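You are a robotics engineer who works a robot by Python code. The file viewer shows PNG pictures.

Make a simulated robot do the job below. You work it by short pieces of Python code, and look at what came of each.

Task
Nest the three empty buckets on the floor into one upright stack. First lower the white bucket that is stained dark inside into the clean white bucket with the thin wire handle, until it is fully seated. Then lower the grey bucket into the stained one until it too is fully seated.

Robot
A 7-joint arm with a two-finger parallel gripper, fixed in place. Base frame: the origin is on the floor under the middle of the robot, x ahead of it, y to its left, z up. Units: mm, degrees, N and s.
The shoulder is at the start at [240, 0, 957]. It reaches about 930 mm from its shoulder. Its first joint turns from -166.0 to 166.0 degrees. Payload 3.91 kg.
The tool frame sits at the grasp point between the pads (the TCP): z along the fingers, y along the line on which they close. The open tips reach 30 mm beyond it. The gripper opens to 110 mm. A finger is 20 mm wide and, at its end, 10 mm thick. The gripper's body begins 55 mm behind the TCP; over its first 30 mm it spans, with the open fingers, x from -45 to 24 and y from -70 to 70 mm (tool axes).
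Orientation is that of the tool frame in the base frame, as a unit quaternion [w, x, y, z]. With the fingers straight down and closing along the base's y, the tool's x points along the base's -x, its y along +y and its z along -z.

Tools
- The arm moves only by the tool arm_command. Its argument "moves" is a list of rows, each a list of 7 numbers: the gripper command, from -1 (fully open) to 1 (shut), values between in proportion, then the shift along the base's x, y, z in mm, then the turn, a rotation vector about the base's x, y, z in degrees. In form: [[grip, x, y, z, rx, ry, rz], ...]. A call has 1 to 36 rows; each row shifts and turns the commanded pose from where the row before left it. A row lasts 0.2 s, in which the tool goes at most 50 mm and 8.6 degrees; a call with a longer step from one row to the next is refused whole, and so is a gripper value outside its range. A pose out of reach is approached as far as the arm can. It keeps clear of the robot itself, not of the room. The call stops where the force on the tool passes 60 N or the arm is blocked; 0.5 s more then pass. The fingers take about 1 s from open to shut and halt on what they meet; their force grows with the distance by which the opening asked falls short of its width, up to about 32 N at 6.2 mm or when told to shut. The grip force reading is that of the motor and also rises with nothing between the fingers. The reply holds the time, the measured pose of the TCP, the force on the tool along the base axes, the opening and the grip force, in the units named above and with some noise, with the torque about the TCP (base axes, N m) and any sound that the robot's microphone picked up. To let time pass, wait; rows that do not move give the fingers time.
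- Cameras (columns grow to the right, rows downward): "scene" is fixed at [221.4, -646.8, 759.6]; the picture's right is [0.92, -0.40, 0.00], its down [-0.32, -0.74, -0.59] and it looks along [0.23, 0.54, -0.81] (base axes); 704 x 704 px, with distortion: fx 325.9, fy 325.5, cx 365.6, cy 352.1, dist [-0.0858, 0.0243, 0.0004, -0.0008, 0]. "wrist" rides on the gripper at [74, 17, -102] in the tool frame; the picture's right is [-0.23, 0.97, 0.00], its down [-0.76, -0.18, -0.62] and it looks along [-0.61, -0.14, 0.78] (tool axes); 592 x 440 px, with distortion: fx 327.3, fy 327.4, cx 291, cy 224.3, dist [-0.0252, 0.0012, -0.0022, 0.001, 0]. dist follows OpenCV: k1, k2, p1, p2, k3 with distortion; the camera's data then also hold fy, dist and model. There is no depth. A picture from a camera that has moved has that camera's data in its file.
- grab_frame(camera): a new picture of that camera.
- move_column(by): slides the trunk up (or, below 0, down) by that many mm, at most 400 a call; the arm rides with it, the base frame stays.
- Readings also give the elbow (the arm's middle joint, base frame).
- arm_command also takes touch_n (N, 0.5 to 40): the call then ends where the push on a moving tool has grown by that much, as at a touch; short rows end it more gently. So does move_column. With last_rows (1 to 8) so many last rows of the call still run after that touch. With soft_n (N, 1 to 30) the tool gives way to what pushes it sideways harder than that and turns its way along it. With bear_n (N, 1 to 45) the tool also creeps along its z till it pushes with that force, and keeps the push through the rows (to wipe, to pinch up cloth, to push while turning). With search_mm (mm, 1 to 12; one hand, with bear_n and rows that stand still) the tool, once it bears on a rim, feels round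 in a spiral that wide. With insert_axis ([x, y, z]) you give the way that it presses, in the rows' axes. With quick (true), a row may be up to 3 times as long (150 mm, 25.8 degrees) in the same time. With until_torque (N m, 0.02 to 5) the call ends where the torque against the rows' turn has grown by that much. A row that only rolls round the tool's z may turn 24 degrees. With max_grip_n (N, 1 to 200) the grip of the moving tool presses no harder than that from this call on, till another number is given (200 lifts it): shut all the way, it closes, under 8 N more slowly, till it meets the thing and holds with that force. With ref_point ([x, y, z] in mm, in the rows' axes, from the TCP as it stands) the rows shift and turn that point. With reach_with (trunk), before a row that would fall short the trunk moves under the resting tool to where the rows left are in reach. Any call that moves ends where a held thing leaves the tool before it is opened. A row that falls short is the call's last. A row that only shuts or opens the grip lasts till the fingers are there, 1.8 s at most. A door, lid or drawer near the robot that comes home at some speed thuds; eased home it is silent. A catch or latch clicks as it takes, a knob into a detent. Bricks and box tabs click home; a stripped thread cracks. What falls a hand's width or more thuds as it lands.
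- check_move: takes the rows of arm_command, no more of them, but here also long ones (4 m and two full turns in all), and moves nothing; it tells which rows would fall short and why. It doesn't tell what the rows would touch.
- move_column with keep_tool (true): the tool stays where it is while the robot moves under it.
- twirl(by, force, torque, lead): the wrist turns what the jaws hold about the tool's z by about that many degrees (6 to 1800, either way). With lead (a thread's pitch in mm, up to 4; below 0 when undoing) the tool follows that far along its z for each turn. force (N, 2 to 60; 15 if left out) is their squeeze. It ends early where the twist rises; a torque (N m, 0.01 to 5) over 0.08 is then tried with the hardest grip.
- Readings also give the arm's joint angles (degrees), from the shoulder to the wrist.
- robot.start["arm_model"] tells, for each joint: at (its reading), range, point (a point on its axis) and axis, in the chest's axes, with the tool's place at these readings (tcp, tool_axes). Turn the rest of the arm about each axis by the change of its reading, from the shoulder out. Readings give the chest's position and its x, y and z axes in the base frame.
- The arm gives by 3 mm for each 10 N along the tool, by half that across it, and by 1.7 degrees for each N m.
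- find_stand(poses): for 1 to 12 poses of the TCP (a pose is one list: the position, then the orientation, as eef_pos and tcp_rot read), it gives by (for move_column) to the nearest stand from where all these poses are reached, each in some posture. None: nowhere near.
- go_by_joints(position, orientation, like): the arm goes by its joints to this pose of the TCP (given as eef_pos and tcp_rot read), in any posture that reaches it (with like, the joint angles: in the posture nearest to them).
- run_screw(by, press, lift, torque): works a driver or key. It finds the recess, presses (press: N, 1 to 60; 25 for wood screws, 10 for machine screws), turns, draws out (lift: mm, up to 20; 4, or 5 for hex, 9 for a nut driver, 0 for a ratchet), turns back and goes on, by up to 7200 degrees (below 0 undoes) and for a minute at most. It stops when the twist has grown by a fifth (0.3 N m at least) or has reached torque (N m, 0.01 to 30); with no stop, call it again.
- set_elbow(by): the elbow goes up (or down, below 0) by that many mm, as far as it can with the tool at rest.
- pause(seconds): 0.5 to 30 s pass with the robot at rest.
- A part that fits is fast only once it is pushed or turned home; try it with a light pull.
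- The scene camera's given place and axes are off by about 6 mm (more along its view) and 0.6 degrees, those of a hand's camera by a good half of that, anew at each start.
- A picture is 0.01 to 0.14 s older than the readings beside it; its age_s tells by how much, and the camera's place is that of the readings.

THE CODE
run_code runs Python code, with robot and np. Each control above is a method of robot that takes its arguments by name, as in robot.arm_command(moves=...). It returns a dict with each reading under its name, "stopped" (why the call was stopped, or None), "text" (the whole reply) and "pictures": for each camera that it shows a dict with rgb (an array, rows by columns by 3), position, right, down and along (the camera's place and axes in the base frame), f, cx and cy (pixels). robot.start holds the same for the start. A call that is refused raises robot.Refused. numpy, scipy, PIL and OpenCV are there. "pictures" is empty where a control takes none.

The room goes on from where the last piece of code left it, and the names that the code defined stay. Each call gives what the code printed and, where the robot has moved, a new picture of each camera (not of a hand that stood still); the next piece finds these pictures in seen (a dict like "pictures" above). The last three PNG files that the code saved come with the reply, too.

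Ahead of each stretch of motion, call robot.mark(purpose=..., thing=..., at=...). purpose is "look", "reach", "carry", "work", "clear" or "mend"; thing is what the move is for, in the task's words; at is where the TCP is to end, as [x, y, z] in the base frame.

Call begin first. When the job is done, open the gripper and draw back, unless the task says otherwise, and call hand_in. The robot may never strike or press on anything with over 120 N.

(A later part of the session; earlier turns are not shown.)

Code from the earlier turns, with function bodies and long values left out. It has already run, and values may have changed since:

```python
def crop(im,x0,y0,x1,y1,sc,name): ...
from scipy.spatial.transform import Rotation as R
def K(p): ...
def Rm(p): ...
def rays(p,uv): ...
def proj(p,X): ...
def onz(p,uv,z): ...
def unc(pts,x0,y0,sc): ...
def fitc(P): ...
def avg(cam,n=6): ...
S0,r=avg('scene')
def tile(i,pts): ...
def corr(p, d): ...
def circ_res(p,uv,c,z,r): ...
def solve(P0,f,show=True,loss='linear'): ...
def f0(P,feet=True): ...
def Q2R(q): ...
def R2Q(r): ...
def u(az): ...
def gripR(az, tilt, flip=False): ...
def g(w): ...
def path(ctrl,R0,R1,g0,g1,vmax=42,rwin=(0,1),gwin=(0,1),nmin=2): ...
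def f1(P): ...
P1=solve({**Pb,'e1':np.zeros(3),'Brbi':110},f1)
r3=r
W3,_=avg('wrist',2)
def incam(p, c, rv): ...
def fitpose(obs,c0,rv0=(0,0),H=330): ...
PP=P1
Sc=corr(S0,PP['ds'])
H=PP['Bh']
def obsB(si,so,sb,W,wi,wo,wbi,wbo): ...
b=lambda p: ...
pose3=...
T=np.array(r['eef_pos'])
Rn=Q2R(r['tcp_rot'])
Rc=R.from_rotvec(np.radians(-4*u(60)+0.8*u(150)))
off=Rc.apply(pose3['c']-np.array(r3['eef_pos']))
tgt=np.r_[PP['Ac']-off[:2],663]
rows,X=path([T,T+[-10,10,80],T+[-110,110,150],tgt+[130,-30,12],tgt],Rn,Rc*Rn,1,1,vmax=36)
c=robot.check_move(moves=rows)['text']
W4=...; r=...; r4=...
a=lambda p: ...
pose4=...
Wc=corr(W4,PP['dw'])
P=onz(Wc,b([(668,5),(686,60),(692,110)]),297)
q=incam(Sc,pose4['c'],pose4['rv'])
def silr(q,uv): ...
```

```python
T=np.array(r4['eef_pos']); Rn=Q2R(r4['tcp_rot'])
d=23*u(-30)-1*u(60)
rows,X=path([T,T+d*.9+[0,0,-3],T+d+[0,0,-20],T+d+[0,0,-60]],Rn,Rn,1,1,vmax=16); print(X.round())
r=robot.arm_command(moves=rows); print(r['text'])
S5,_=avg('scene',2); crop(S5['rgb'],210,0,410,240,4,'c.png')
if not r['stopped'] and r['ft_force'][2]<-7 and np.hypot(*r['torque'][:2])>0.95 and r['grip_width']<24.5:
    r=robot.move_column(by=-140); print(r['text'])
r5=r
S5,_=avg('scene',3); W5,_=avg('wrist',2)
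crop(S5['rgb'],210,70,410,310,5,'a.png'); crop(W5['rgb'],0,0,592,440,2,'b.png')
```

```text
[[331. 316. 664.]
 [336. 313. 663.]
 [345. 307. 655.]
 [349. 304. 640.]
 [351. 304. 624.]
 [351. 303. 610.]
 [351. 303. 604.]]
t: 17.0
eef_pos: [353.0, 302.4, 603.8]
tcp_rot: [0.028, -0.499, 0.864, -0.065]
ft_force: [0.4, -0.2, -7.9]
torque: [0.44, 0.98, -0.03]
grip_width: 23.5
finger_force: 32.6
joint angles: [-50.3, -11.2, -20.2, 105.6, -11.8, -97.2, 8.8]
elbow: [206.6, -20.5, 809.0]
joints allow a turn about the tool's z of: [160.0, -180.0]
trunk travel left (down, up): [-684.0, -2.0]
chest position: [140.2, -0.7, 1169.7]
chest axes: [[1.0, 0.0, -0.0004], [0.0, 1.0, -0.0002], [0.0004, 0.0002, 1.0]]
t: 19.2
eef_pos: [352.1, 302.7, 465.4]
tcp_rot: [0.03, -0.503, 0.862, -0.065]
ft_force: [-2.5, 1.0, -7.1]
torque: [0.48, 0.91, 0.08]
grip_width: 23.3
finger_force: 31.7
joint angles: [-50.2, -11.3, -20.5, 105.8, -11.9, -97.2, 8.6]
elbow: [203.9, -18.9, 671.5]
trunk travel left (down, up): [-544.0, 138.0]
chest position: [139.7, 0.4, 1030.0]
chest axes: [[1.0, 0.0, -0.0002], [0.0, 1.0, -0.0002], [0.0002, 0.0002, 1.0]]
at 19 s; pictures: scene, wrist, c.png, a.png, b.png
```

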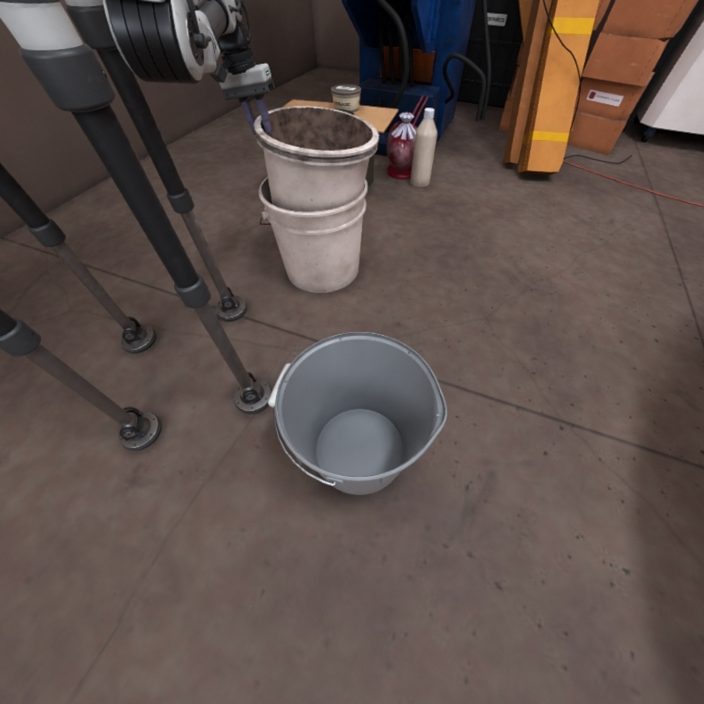

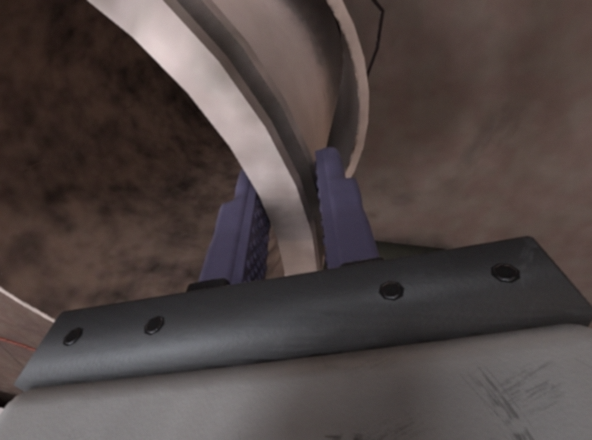

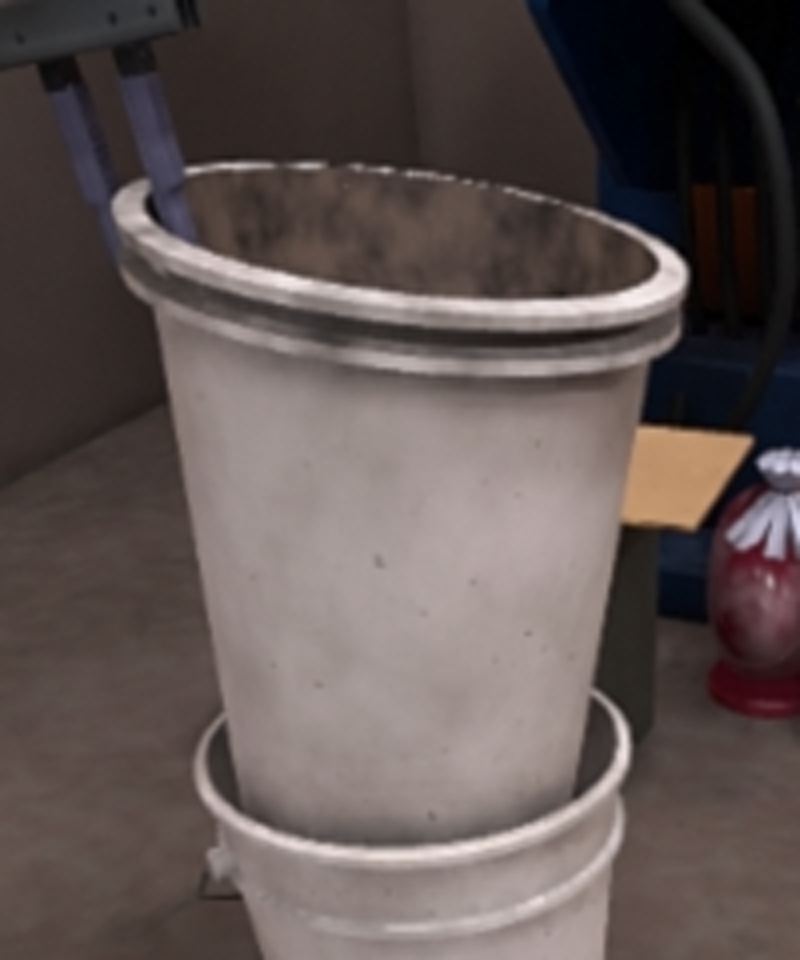

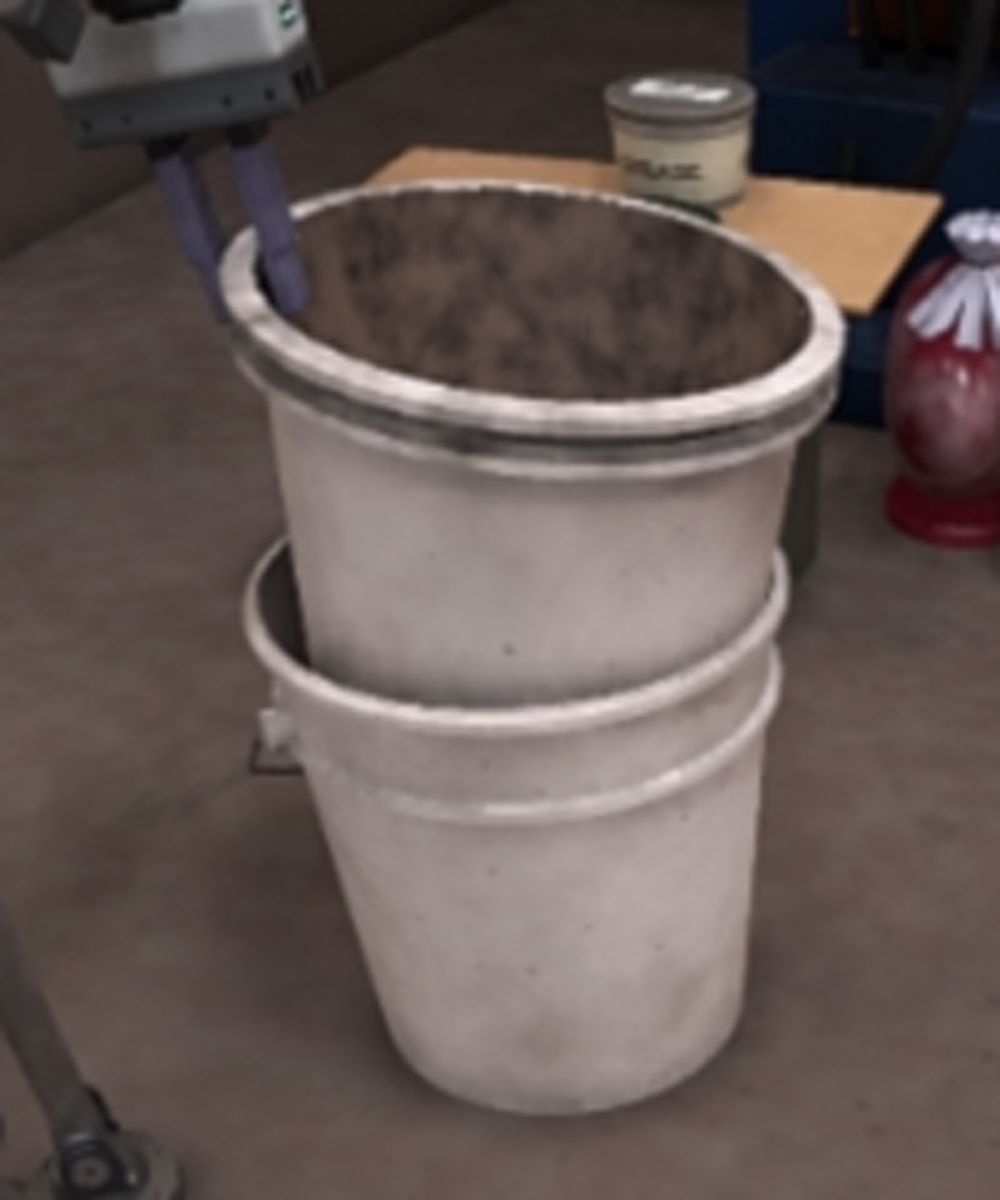

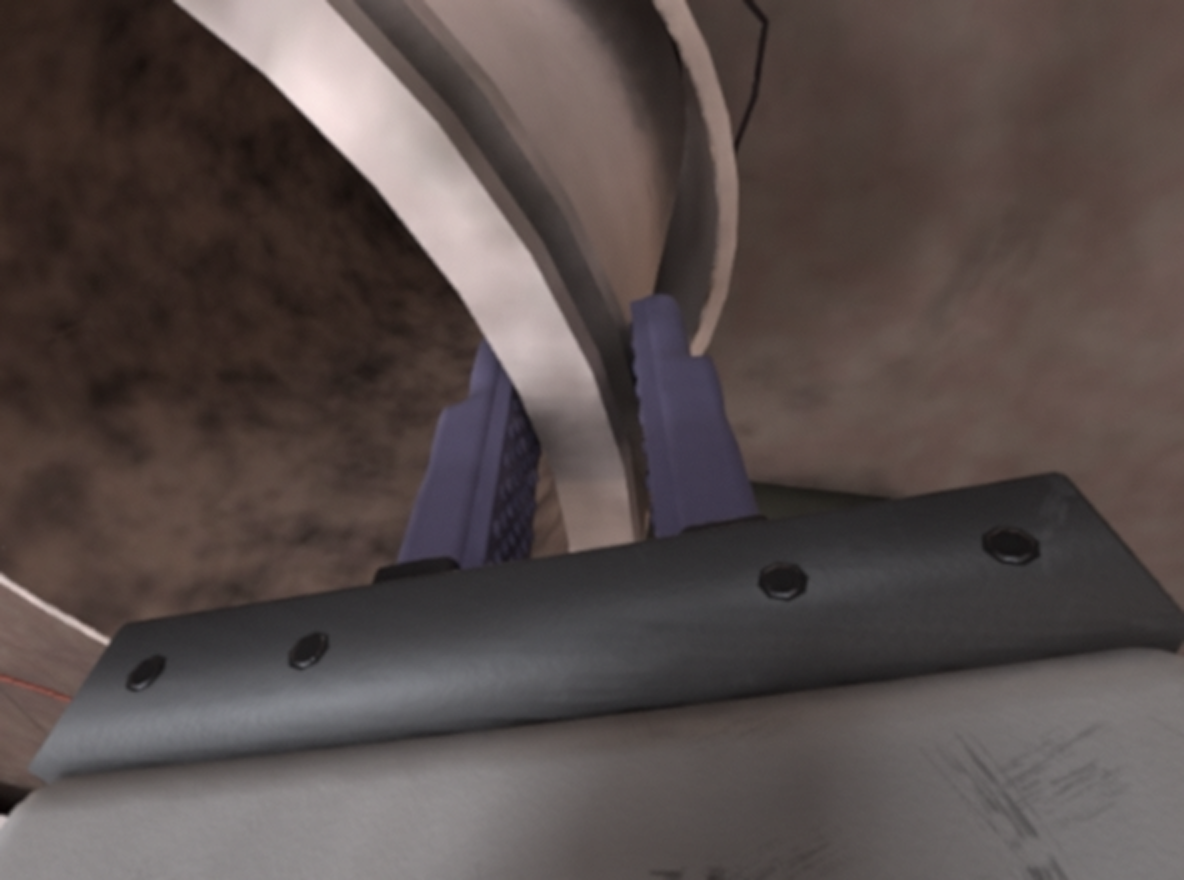

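```python
T=np.array(r5['eef_pos']); Rn=Q2R(r5['tcp_rot'])
e=np.array([334.0,320.5,328])
rows,X=path([T,np.r_[T[:2]*.35+e[:2]*.65,435],np.r_[e[:2],400],np.r_[e[:2],370],e],Rn,Rn,1,1,vmax=10); print(X.round()[::2])
print(robot.check_move(moves=rows)['text'])
r=robot.arm_command(moves=rows,touch_n=11); print(r['text']); r6=r
S6,_=avg('scene',3); W6,_=avg('wrist',2)
crop(S6['rgb'],210,70,410,310,5,'a.png'); crop(W6['rgb'],0,0,592,440,2,'b.png')
```

```text
[[352. 303. 465.]
 [351. 304. 462.]
 [347. 308. 450.]
 [341. 313. 433.]
 [337. 317. 414.]
 [335. 320. 394.]
 [334. 320. 374.]
 [334. 320. 354.]
 [334. 320. 337.]
 [334. 320. 329.]]
every row is in reach
t: 25.8
eef_pos: [333.7, 319.7, 335.5]
tcp_rot: [0.031, -0.497, 0.865, -0.062]
ft_force: [-0.1, 0.9, -4.9]
torque: [0.45, 0.69, 0.04]
grip_width: 21.0
finger_force: 32.2
joint angles: [-50.8, -5.2, -24.6, 79.2, -9.9, -77.3, 17.9]
elbow: [229.5, 11.3, 666.7]
joints allow a turn about the tool's z of: [150.0, -190.0]
trunk travel left (down, up): [-545.0, 138.0]
chest position: [139.8, 0.4, 1030.0]
chest axes: [[1.0, 0.0, -0.0003], [0.0, 1.0, -0.0002], [0.0003, 0.0002, 1.0]]
stopped in row 19: the force on the tool changed by as much as was asked; the commanded pose now lies on the row's line, as far along as the tool got
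at 26 s; pictures: scene, wrist, a.png, b.png
```

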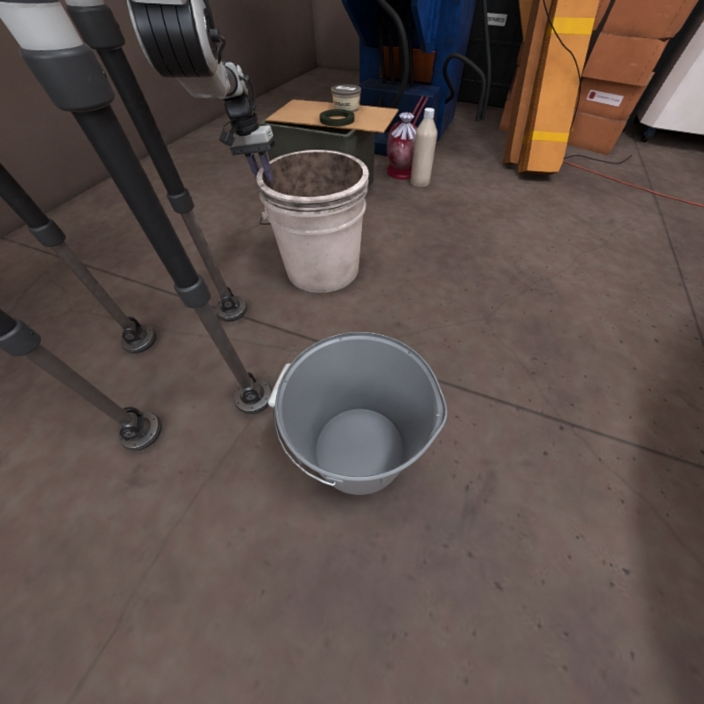

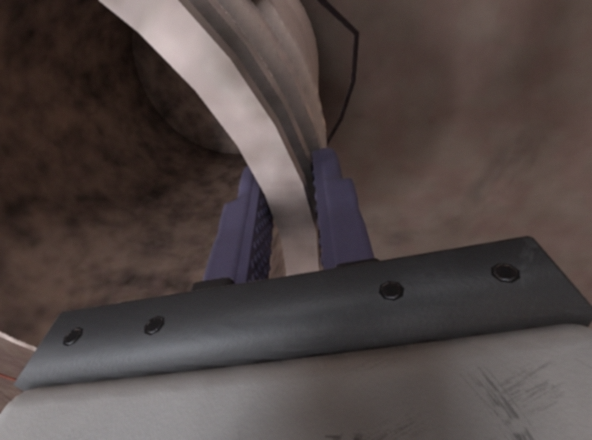

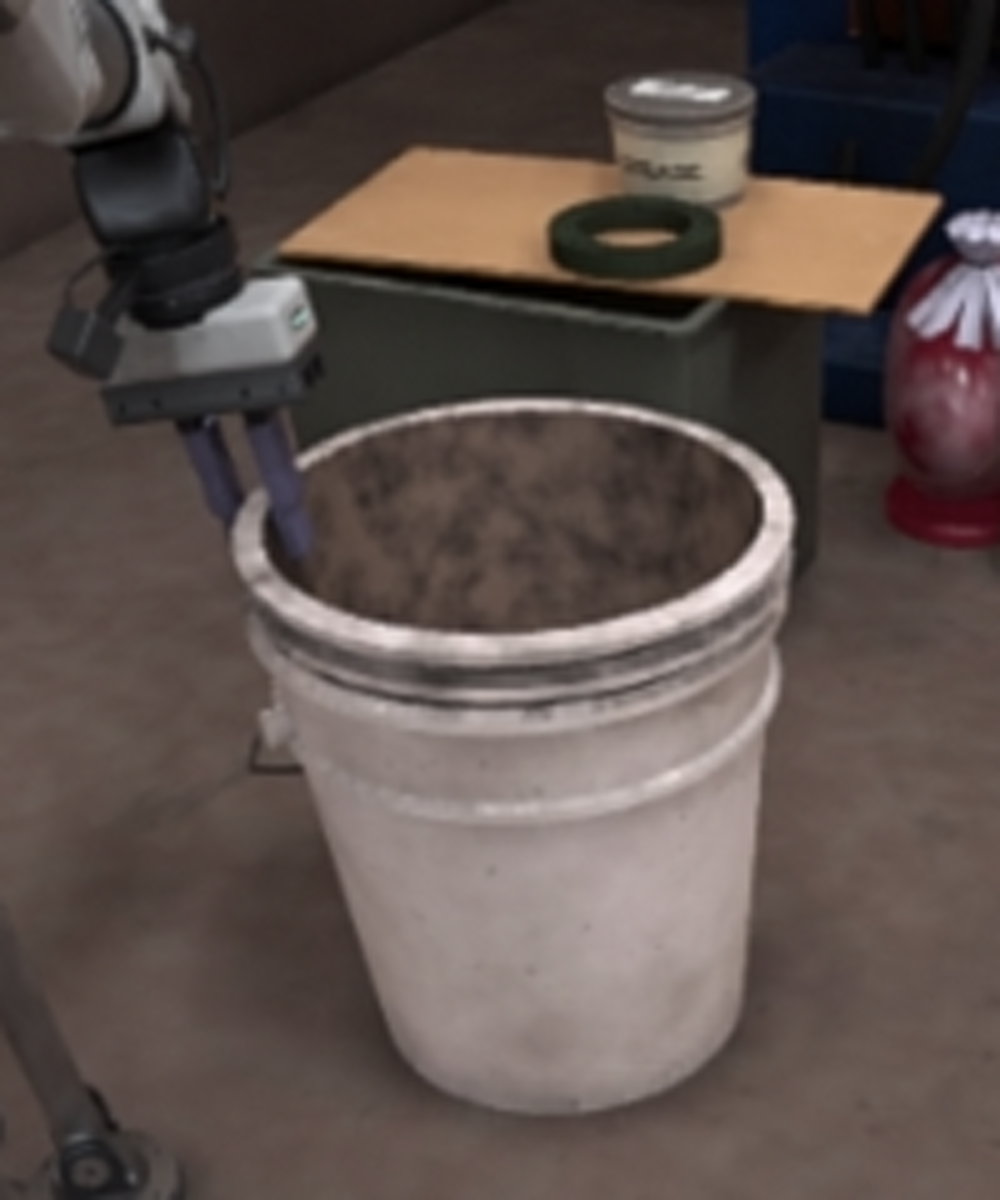

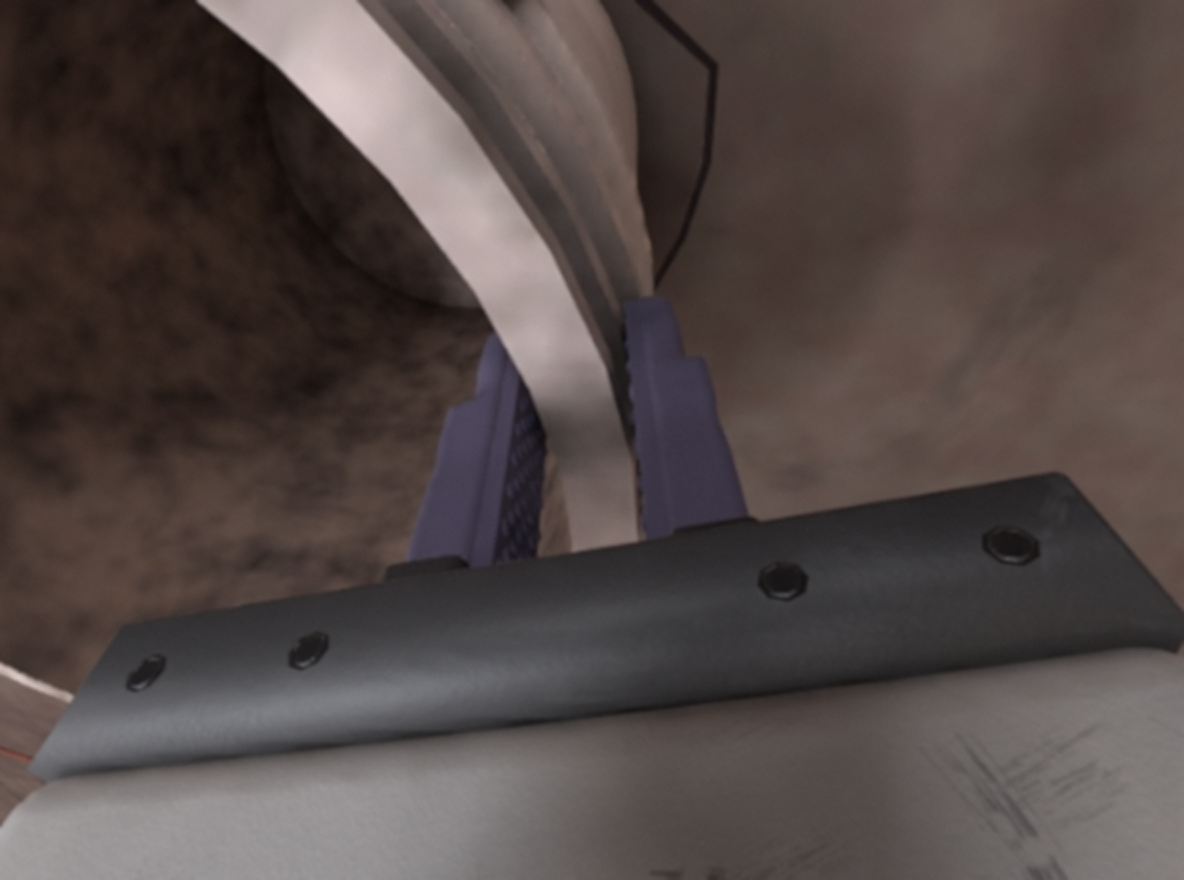

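```python
a=lambda p:unc(p,210,70,5)
pose6=fitpose(obsB(a([(266,535),(300,590),(390,623),(490,634),(600,622),(700,587),(755,540),(755,485),(690,436),(600,413),(520,410),(420,420),(330,455)]),
 a([(234,540),(260,598),(340,637),(480,657),(600,645),(720,600),(785,545),(785,485),(720,432),(620,401),(530,397),(420,409),(320,447)]),None,W6,
 b([(198,3),(277,64),(330,119),(390,181),(474,291),(520,370),(560,475),(569,545),(5,664),(70,693)]),
 b([(358,3),(410,60),(465,120),(550,245),(600,350),(632,470)]),
 b([(266,90),(285,180),(335,250),(400,293),(465,308)]),None),[460,250,340],(0,0))
c=lambda p:unc(p,255,315,5)
Cc=PP['Cc']
def pol(P): d=P[:,:2]-Cc; return np.c_[np.linalg.norm(d,axis=1),np.degrees(np.arctan2(d[:,1],d[:,0]))].round(1).tolist()
print('spout',pol(onz(Sc,c([(960,500)]),257)))
for z in (245,235,225): print(z,'lug',pol(onz(Sc,c([(398,838),(360,815),(437,833)]),z)),'ledge',fitc(onz(Sc,c([(137,450),(160,345),(230,235),(330,160),(430,128),(530,120),(650,138),(770,195),(850,285),(900,410),(905,500)]),z)))
for z in (220,200,180,160,140): print(z,'grip',pol(onz(Sc,c([(168,250),(85,450)]),z)))
im=S6['rgb'].astype(float)*1.5; crop(np.clip(im,0,255).astype(np.uint8),255,315,460,510,6,'a.png')
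```

```text
c [462.75 250.91 334.44] +- [0.37 0.72 0.46]
rv [ 0.12 -0.13] +- [0.13 0.13]
{'0': 0.6, '1': 0.76, '2': 0.49, '3': 0.72, '4': 0.51}
bottom centre [463.5 251.6   4.4]
spout [[149.1, -36.8]]
245 lug [[143.8, -127.5], [140.8, -132.8], [139.9, -123.1]] ledge (array([ 329.1, -394.8]), np.float64(132.4), np.float64(0.82))
235 lug [[141.5, -128.1], [138.6, -133.6], [137.5, -123.5]] ledge (array([ 331.1, -389.8]), np.float64(135.1), np.float64(0.83))
225 lug [[139.3, -128.6], [136.5, -134.4], [135.1, -123.9]] ledge (array([ 333.1, -384.9]), np.float64(137.7), np.float64(0.85))
220 grip [[163.9, 124.2], [156.6, 156.2]]
200 grip [[175.9, 121.5], [163.1, 152.7]]
180 grip [[188.2, 119.1], [170.2, 149.4]]
160 grip [[200.9, 117.0], [177.8, 146.4]]
140 grip [[213.8, 115.2], [185.9, 143.7]]
at 26 s; pictures: a.png
```

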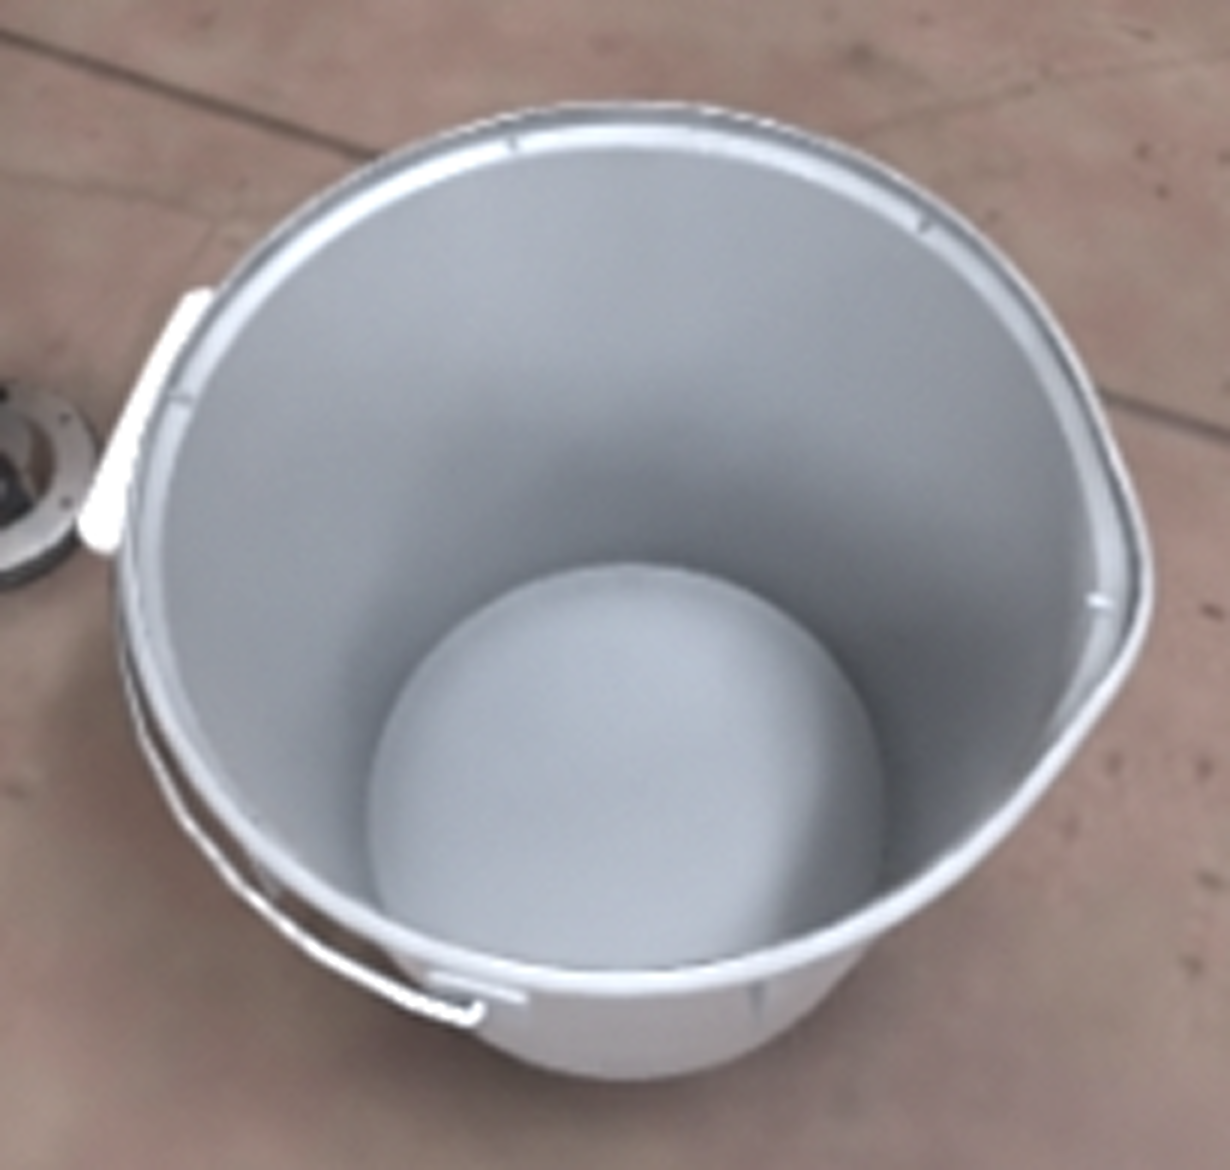

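```python
T=np.array(r6['eef_pos']); Rn=Q2R(r6['tcp_rot'])
azC=2
RC=gripR(azC,14,flip=True); gC=np.r_[Cc,0]+135*u(azC)+[0,0,256]
preC=gC-RC.as_matrix()[:,2]*70; hi=preC+[0,0,105]
rows,X=path([T,T+[-8,5,75],T+[60,-50,100],[570,40,440],hi+[50,130,10],hi],Rn,RC,g(52),g(52),vmax=48,rwin=(.2,1)); print(len(rows),X.round())
c=robot.check_move(moves=rows)['text']; print(c)
if 'every row is in reach' in c:
    robot.mark(purpose='clear',thing='white bucket stained dark inside',at=T.round().tolist())
    r=robot.arm_command(moves=[[g(52),0,0,0,0,0,0]]); print(r['text'])
    if r['grip_width']>45 and np.linalg.norm(r['ft_force'])<3:
        robot.mark(purpose='reach',thing='grey bucket',at=gC.round().tolist())
        r=robot.arm_command(moves=rows); print(r['text']); r7=r
        S7,_=avg('scene',4); W7,_=avg('wrist',2)
        if not r['stopped']:
            r=robot.move_column(by=-105); print(r['text']); r8=r
            S8,_=avg('scene',3); W8,_=avg('wrist',3)
            crop(S7['rgb'],210,70,410,310,5,'a.png'); crop(W7['rgb'],0,0,592,440,2,'b.png'); crop(W8['rgb'],0,0,592,440,2,'c.png')
```

```text
24 [[ 334.  320.  336.]
 [ 333.  320.  339.]
 [ 333.  320.  351.]
 [ 333.  319.  371.]
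 [ 340.  312.  396.]
 [ 360.  293.  417.]
 [ 389.  263.  427.]
 [ 421.  229.  432.]
 [ 449.  192.  435.]
 [ 475.  153.  437.]
 [ 497.  111.  438.]
 [ 514.   68.  439.]
 [ 527.   22.  439.]
 [ 534.  -24.  439.]
 [ 538.  -71.  439.]
 [ 537. -118.  439.]
 [ 534. -164.  438.]
 [ 528. -211.  437.]
 [ 519. -257.  436.]
 [ 510. -299.  434.]
 [ 500. -333.  433.]
 [ 492. -359.  431.]
 [ 485. -377.  430.]
 [ 481. -388.  429.]
 [ 480. -392.  429.]]
every row is in reach
t: 27.5
eef_pos: [335.1, 319.3, 335.2]
tcp_rot: [0.027, -0.498, 0.864, -0.067]
ft_force: [0.2, 0.2, -0.1]
mean force: [-0.77, 0.19, -0.63]
torque: [-0.01, 0.02, 0.0]
grip_width: 51.8
finger_force: 0.0
joint angles: [-50.8, -4.9, -24.6, 79.2, -9.9, -78.1, 17.7]
elbow: [228.7, 12.6, 668.1]
joints allow a turn about the tool's z of: [150.0, -190.0]
trunk travel left (down, up): [-545.0, 138.0]
chest position: [139.6, 0.2, 1030.1]
chest axes: [[1.0, 0.0, 0.0], [0.0, 1.0, 0.0], [0.0, 0.0, 1.0]]
t: 32.6
eef_pos: [480.8, -392.4, 430.4]
tcp_rot: [0.089, 0.715, -0.688, -0.08]
ft_force: [0.0, -0.3, 0.6]
torque: [-0.03, 0.01, 0.03]
grip_width: 51.8
finger_force: 0.1
joint angles: [11.2, 24.3, 63.5, 70.6, -35.0, -86.8, -160.5]
elbow: [394.5, -61.7, 706.1]
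joints allow a turn about the tool's z of: [350.0, -10.0]
trunk travel left (down, up): [-545.0, 138.0]
chest position: [139.6, 0.2, 1030.1]
chest axes: [[1.0, 0.0, 0.0], [0.0, 1.0, 0.0], [0.0, 0.0, 1.0]]
t: 34.5
eef_pos: [480.2, -390.8, 325.3]
tcp_rot: [0.09, 0.715, -0.688, -0.08]
ft_force: [-0.1, 0.2, -0.3]
torque: [0.0, -0.01, 0.01]
grip_width: 51.8
finger_force: 0.1
joint angles: [10.5, 24.7, 64.8, 70.9, -35.7, -86.5, -160.9]
elbow: [396.0, -58.8, 603.0]
trunk travel left (down, up): [-440.0, 243.0]
chest position: [140.5, -0.6, 924.2]
chest axes: [[1.0, 0.0, -0.0001], [0.0, 1.0, 0.0], [0.0001, 0.0, 1.0]]
at 35 s; pictures: scene, wrist, a.png, b.png, c.png
```

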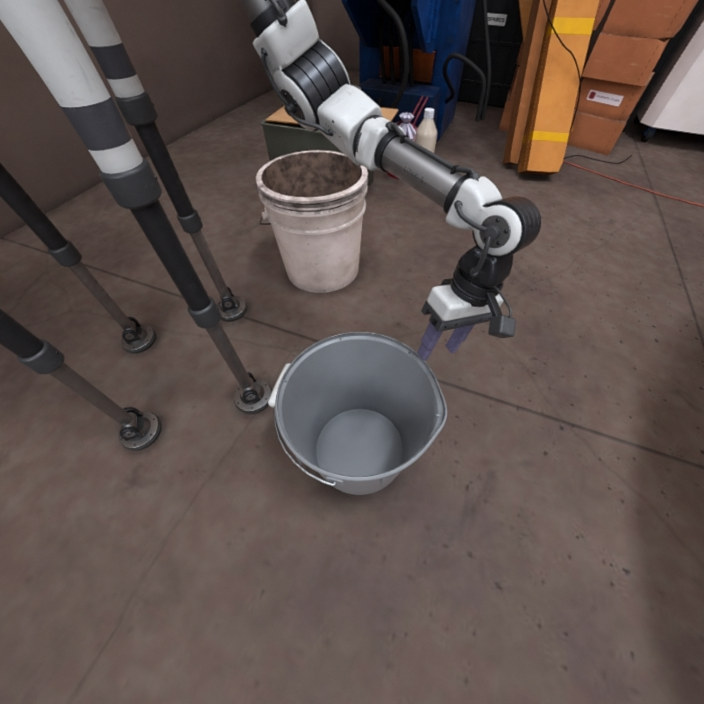

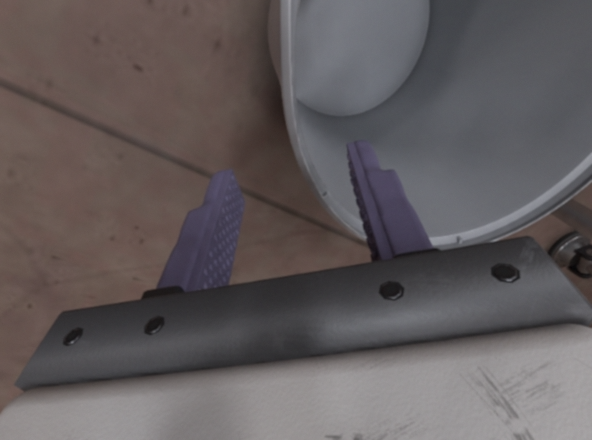

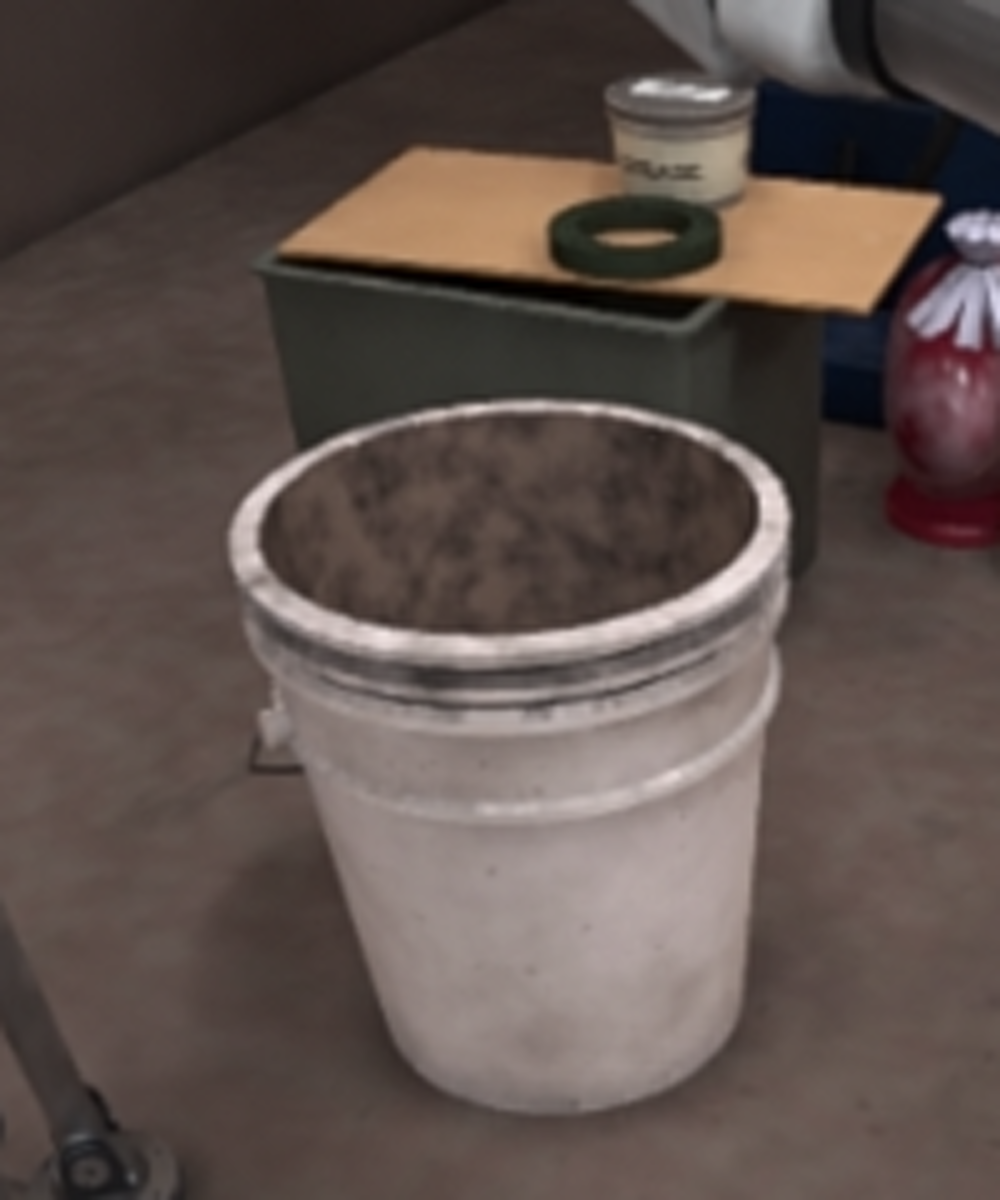

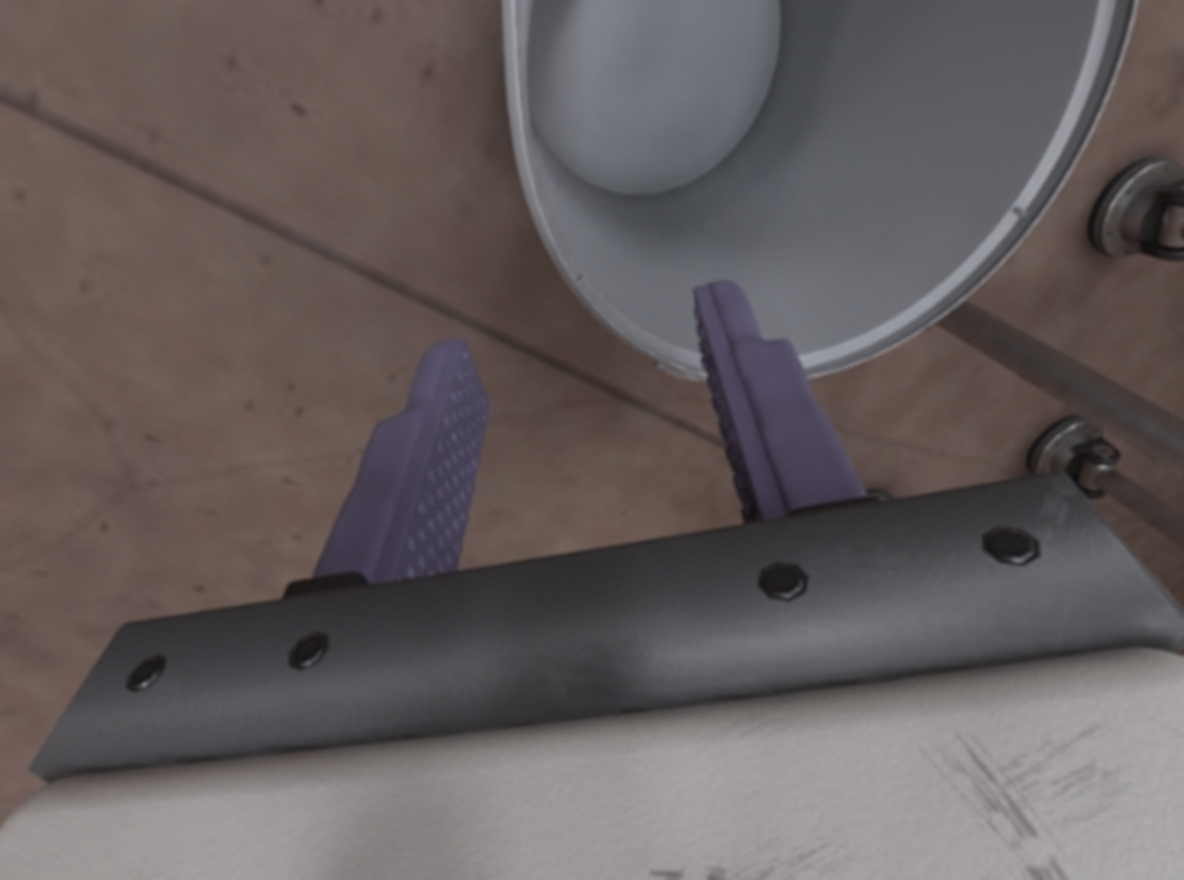

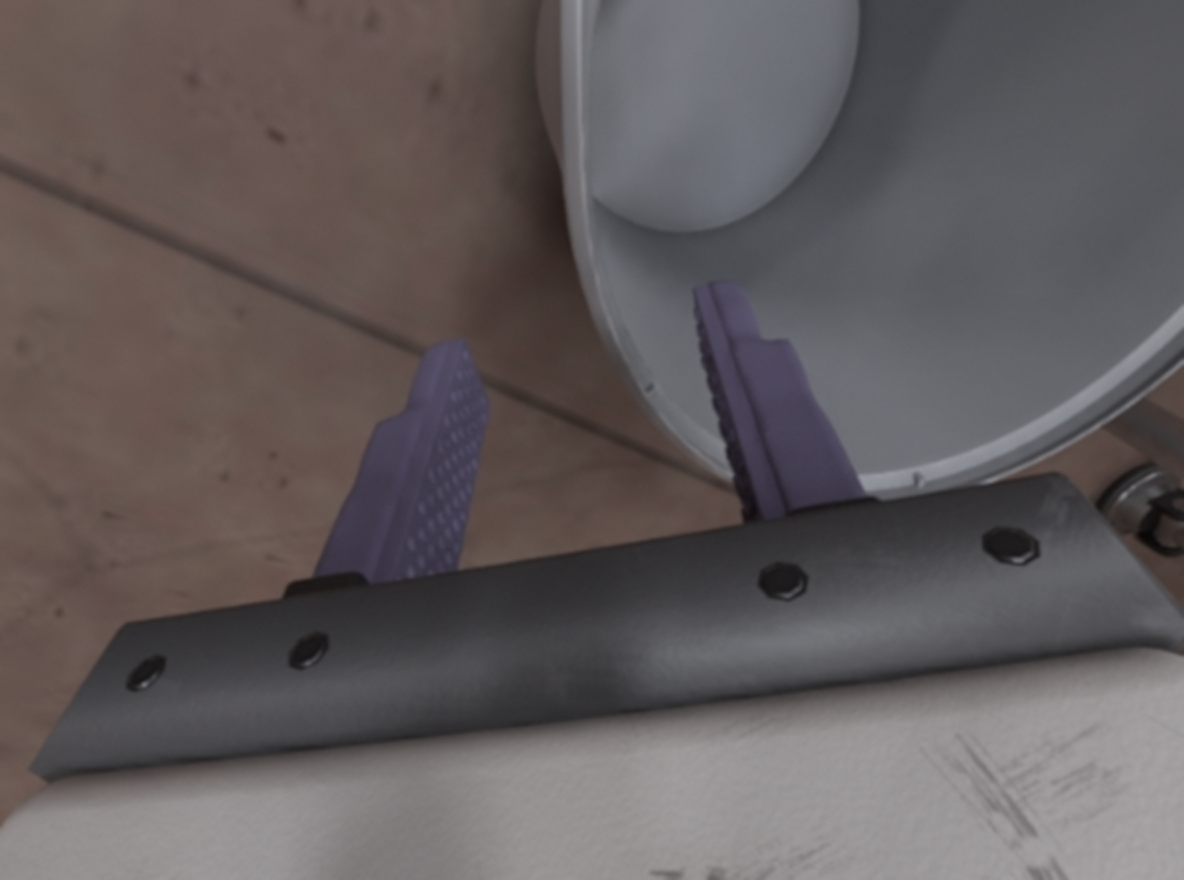

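```python
w7_out=b([(527,210),(548,258),(585,305),(630,345),(830,376),(900,346),(980,288),(1050,205),(1100,115),(1135,15)])
w8_out=b([(585,292),(610,355),(650,420),(700,466),(1020,472),(1100,428),(1178,369)])
w7_led=b([(810,353),(880,325),(950,275),(1010,205),(1060,120),(1095,15)])
w8_led=b([(870,474),(950,457),(1030,423),(1110,370),(1178,310)])
w7_bi=b([(535,130),(575,175),(635,195),(700,177),(755,120),(780,40)])
w8_bi=b([(597,200),(640,226),(690,233),(750,213),(810,160),(850,80),(859,15)])
w8_bo=b([(541,10),(536,60),(543,115)])
C_led=c_=unc([(137,450),(160,345),(230,235),(330,160),(430,128),(530,120),(650,138),(770,195),(850,285)],255,315,5)
cc=lambda p:unc(p,255,315,5)
def f2(P):
    o=f1(P); Sc=corr(S0,P['ds']); Wa=corr(W7,P['dw']+np.r_[0,0,0,P['e7']]); Wb=corr(W8,P['dw']+np.r_[0,0,0,P['e8']])
    o['e7']=P['e7']/.1;o['e8']=P['e8']/.1; C=P['Cc']
    o['7o']=circ_res(Wa,w7_out,C,P['Ch'],P['Cr']); o['8o']=circ_res(Wb,w8_out,C,P['Ch'],P['Cr'])
    o['7l']=circ_res(Wa,w7_led,C,P['Clz'],P['Clr']); o['8l']=circ_res(Wb,w8_led,C,P['Clz'],P['Clr']); o['sl']=circ_res(Sc,C_led,C,P['Clz'],P['Clr'])/.7
    o['7b']=circ_res(Wa,w7_bi,C,6,P['Crbi']); o['8b']=circ_res(Wb,w8_bi,C,6,P['Crbi']); o['8bo']=circ_res(Wb,w8_bo,C,1,P['Crb'])
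    tk=np.array([np.r_[C,P['tk'][2]]+P['tk'][1]*u(P['tk'][0]+60*i) for i in range(3)])
    o['tks']=(proj(Sc,tk)-cc([(771,188),(428,120),(152,334)]))/.5
    o['tk7']=proj(Wa,tk[[0,2]])-b([(579,277),(1019,211)]); o['tk8']=proj(Wb,tk[[0,1]])-b([(649,387),(917,480)])
    return o
P2=solve({**P1,'e7':np.zeros(3),'e8':np.zeros(3),'Clz':248,'Clr':131,'tk':[22,134,250]},f2)
crop(np.clip(W8['rgb']*1.6,0,255).astype(np.uint8),250,0,400,260,4,'a.png')
crop(np.clip(W8['rgb']*1.6,0,255).astype(np.uint8),420,130,592,260,6,'b.png')
```

```text
ds [ -36.03  126.85 -162.62    0.94   -2.97   -0.9 ] +- [1.37 1.31 1.56 0.07 0.07 0.05]
dw [  57.81 -115.32 -121.26   -2.14    1.83   -1.5 ] +- [0.54 0.53 0.74 0.12 0.14 0.15]
Ac [334.43 350.66] +- [0.83 0.72]
Ah 278.14 +- 0.72
Ar 194.0 +- 0.62
Arb 250.45 +- 1.2
Arbi 127.39 +- 0.53
Bc [ 775.74 -148.14] +- [0.93 0.82]
Bh 372.91 +- 0.89
Bri 151.11 +- 0.45
Bro 167.36 +- 0.48
Brb 107.42 +- 0.98
Cc [ 193.46 -507.76] +- [0.73 0.97]
Ch 267.84 +- 0.81
Cr 166.01 +- 0.46
Crb 124.79 +- 0.69
Crbi 109.37 +- 0.4
ft [-429.94  196.51  -74.14  209.24  -49.41   48.44   23.29  -62.31] +- [1.89 0.67 1.22 0.72 1.64 0.37 1.05 0.52]
e1 [-2.33 -3.26 -1.82] +- [0.09 0.09 0.09]
Brbi 157.44 +- 1.54
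e7 [-0.64  1.48  1.12] +- [0.07 0.07 0.09]
e8 [0.22 1.13 0.54] +- [0.08 0.08 0.09]
Clz 265.47 +- 1.17
Clr 143.3 +- 1.02
tk [ 24.89 159.11 249.58] +- [0.21 0.67 1.08]
{'ps': 13.85, 'pw': 21.91, 'stips': 20.56, 'wtips': 11.14, 'Ar': 3.06, 'Ab': 5.68, 'wAr': 3.75, 'wAb': 0.8, 'Bi': 8.44, 'Bo': 7.27, 'Bb': 4.29, 'Cr': 4.13, 'Cb': 5.23, 'Cbi': 8.18, 'f0': 7.17, 'f1': 7.54, 'f2': 3.58, 'f3': 6.66, 'e1': 25.39, 'wBi': 4.39, 'wBo': 3.4, 'wBbi': 5.39, 'wBbo': 4.28, 'wAbo': 9.64, 'st1': 24.31, 'e7': 11.31, 'e8': 7.35, '7o': 3.37, '8o': 7.98, '7l': 1.98, '8l': 2.75, 'sl': 2.19, '7b': 4.6, '8b': 5.32, '8bo': 7.35, 'tks': 2.09, 'tk7': 7.59, 'tk8': 8.69}
at 35 s; pictures: a.png, b.png
```

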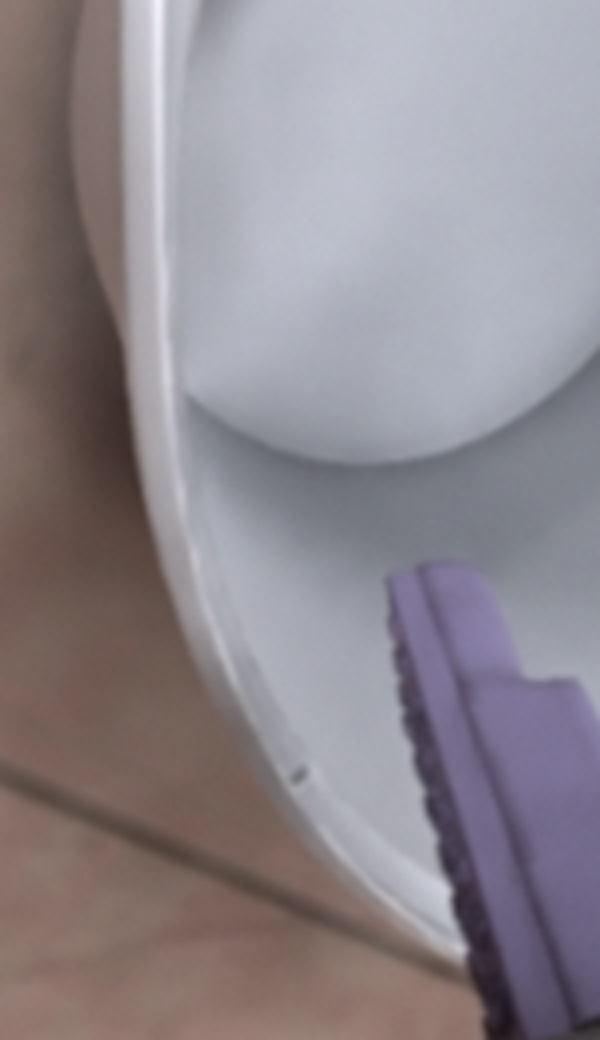

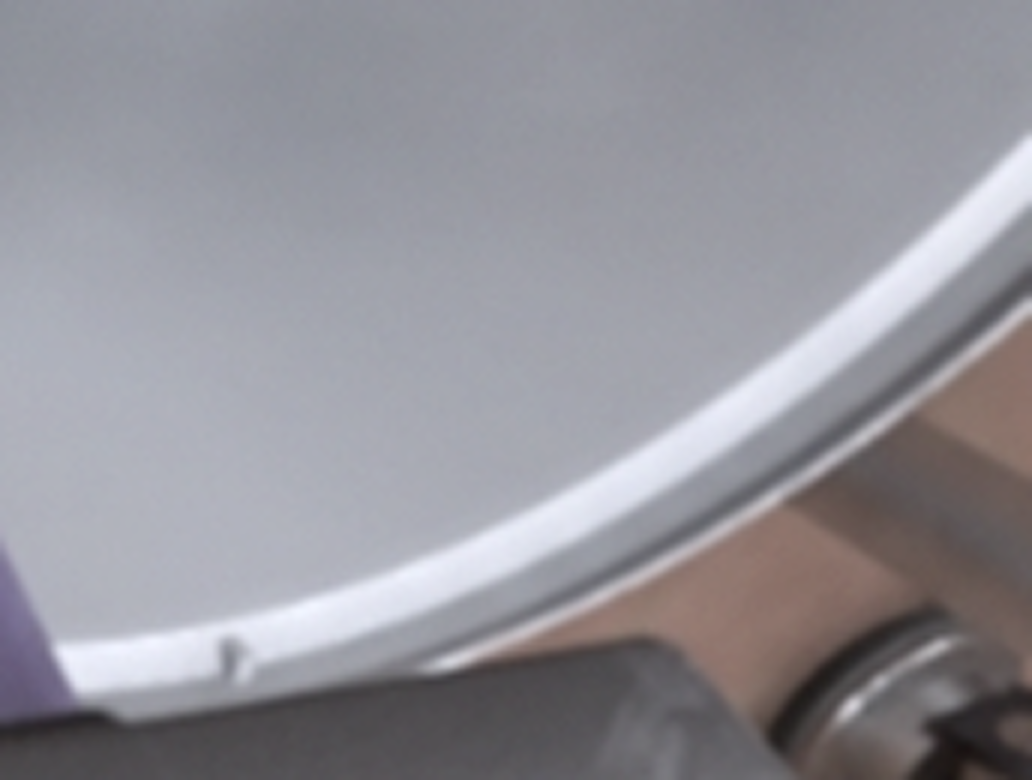

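```python
T=np.array([477.7,213.3,324])
P2=solve({**P1,'e7':np.zeros(3),'e8':np.zeros(3),'Clz':248,'Clr':131,'tk':[22,134,250]},f2)
PP=P2; Sc=corr(S0,PP['ds']); Cc=PP['Cc']; H=PP['Bh']
print('edge',pol(onz(corr(W8,PP['dw']),unc([(160,20),(163,200),(172,400),(190,560),(235,680),(330,855)],250,0,4),PP['Ch'])))
for z in (245,235,225,215): print(z,'lug',pol(onz(Sc,cc([(398,838),(360,815),(437,833)]),z)),'grip',pol(onz(Sc,cc([(168,250),(85,450)]),z)))
a=lambda p:unc(p,210,70,5)
Bi2=a([(261,540),(297,591),(390,624),(490,635),(600,622),(700,585),(752,538),(750,485),(690,439),(600,414),(520,411),(420,421),(330,454),(280,495)])
for z in (334,336,338): print(fitc(onz(Sc,Bi2,z)))
```

```text
ds [ 4.83  3.54 12.62 -0.22  0.62 -0.27] +- [1.19 1.13 1.35 0.07 0.08 0.05]
dw [-1.42  1.23 -1.33  0.24 -0.49  0.14] +- [0.5  0.47 0.66 0.11 0.14 0.15]
Ac [458.81 248.51] +- [0.67 0.62]
Ah 296.43 +- 0.61
Ar 148.76 +- 0.48
Arb 127.52 +- 0.85
Arbi 120.3 +- 0.49
Bc [911.32 -65.15] +- [0.84 0.73]
Bh 330.48 +- 0.78
Bri 136.29 +- 0.41
Bro 153.32 +- 0.44
Brb 120.18 +- 0.98
Cc [ 327.11 -400.08] +- [0.6  0.77]
Ch 261.65 +- 0.75
Cr 139.43 +- 0.4
Crb 103.05 +- 0.61
Crbi 100.91 +- 0.37
ft [-153.62  156.35  127.6   167.57   19.82   40.12   17.88  -60.09] +- [1.5  0.54 0.97 0.58 1.37 0.3  1.04 0.52]
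e1 [0.02 0.01 0.05] +- [0.09 0.08 0.09]
Brbi 115.02 +- 1.09
e7 [0.04 0.03 0.01] +- [0.07 0.07 0.09]
e8 [-0.    0.01  0.01] +- [0.08 0.08 0.09]
Clz 247.8 +- 1.12
Clr 132.41 +- 0.93
tk [ 22.62 134.3  252.05] +- [0.21 0.55 0.96]
{'ps': 1.0, 'pw': 0.82, 'stips': 0.78, 'wtips': 0.36, 'Ar': 0.76, 'Ab': 0.39, 'wAr': 0.36, 'wAb': 0.72, 'Bi': 0.98, 'Bo': 0.76, 'Bb': 0.78, 'Cr': 1.0, 'Cb': 0.42, 'Cbi': 0.84, 'f0': 0.43, 'f1': 0.54, 'f2': 0.39, 'f3': 0.33, 'e1': 0.32, 'wBi': 0.59, 'wBo': 0.41, 'wBbi': 0.54, 'wBbo': 1.49, 'wAbo': 0.42, 'st1': 1.34, 'e7': 0.3, 'e8': 0.1, '7o': 0.9, '8o': 0.49, '7l': 0.45, '8l': 0.7, 'sl': 1.03, '7b': 0.39, '8b': 0.63, '8bo': 0.34, 'tks': 0.59, 'tk7': 0.51, 'tk8': 0.72}
edge [[139.1, -23.8], [136.2, -16.4], [135.1, -6.7], [136.1, 2.4], [135.4, 10.9], [137.4, 26.5]]
245 lug [[142.7, -127.7], [139.7, -133.0], [138.8, -123.2]] grip [[150.7, 127.8], [149.8, 160.5]]
235 lug [[140.5, -128.2], [137.6, -133.8], [136.4, -123.6]] grip [[156.4, 126.1], [152.6, 158.6]]
225 lug [[138.3, -128.8], [135.5, -134.6], [134.0, -124.0]] grip [[162.3, 124.6], [155.6, 156.7]]
215 lug [[136.1, -129.4], [133.5, -135.4], [131.6, -124.5]] grip [[168.2, 123.2], [158.8, 154.8]]
(array([460.1, 251.6]), np.float64(135.4), np.float64(1.02))
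(array([459. , 247.3]), np.float64(134.8), np.float64(1.02))
(array([457.9, 243. ]), np.float64(134.1), np.float64(1.01))
at 35 s; pictures: none, as the robot has not moved
```

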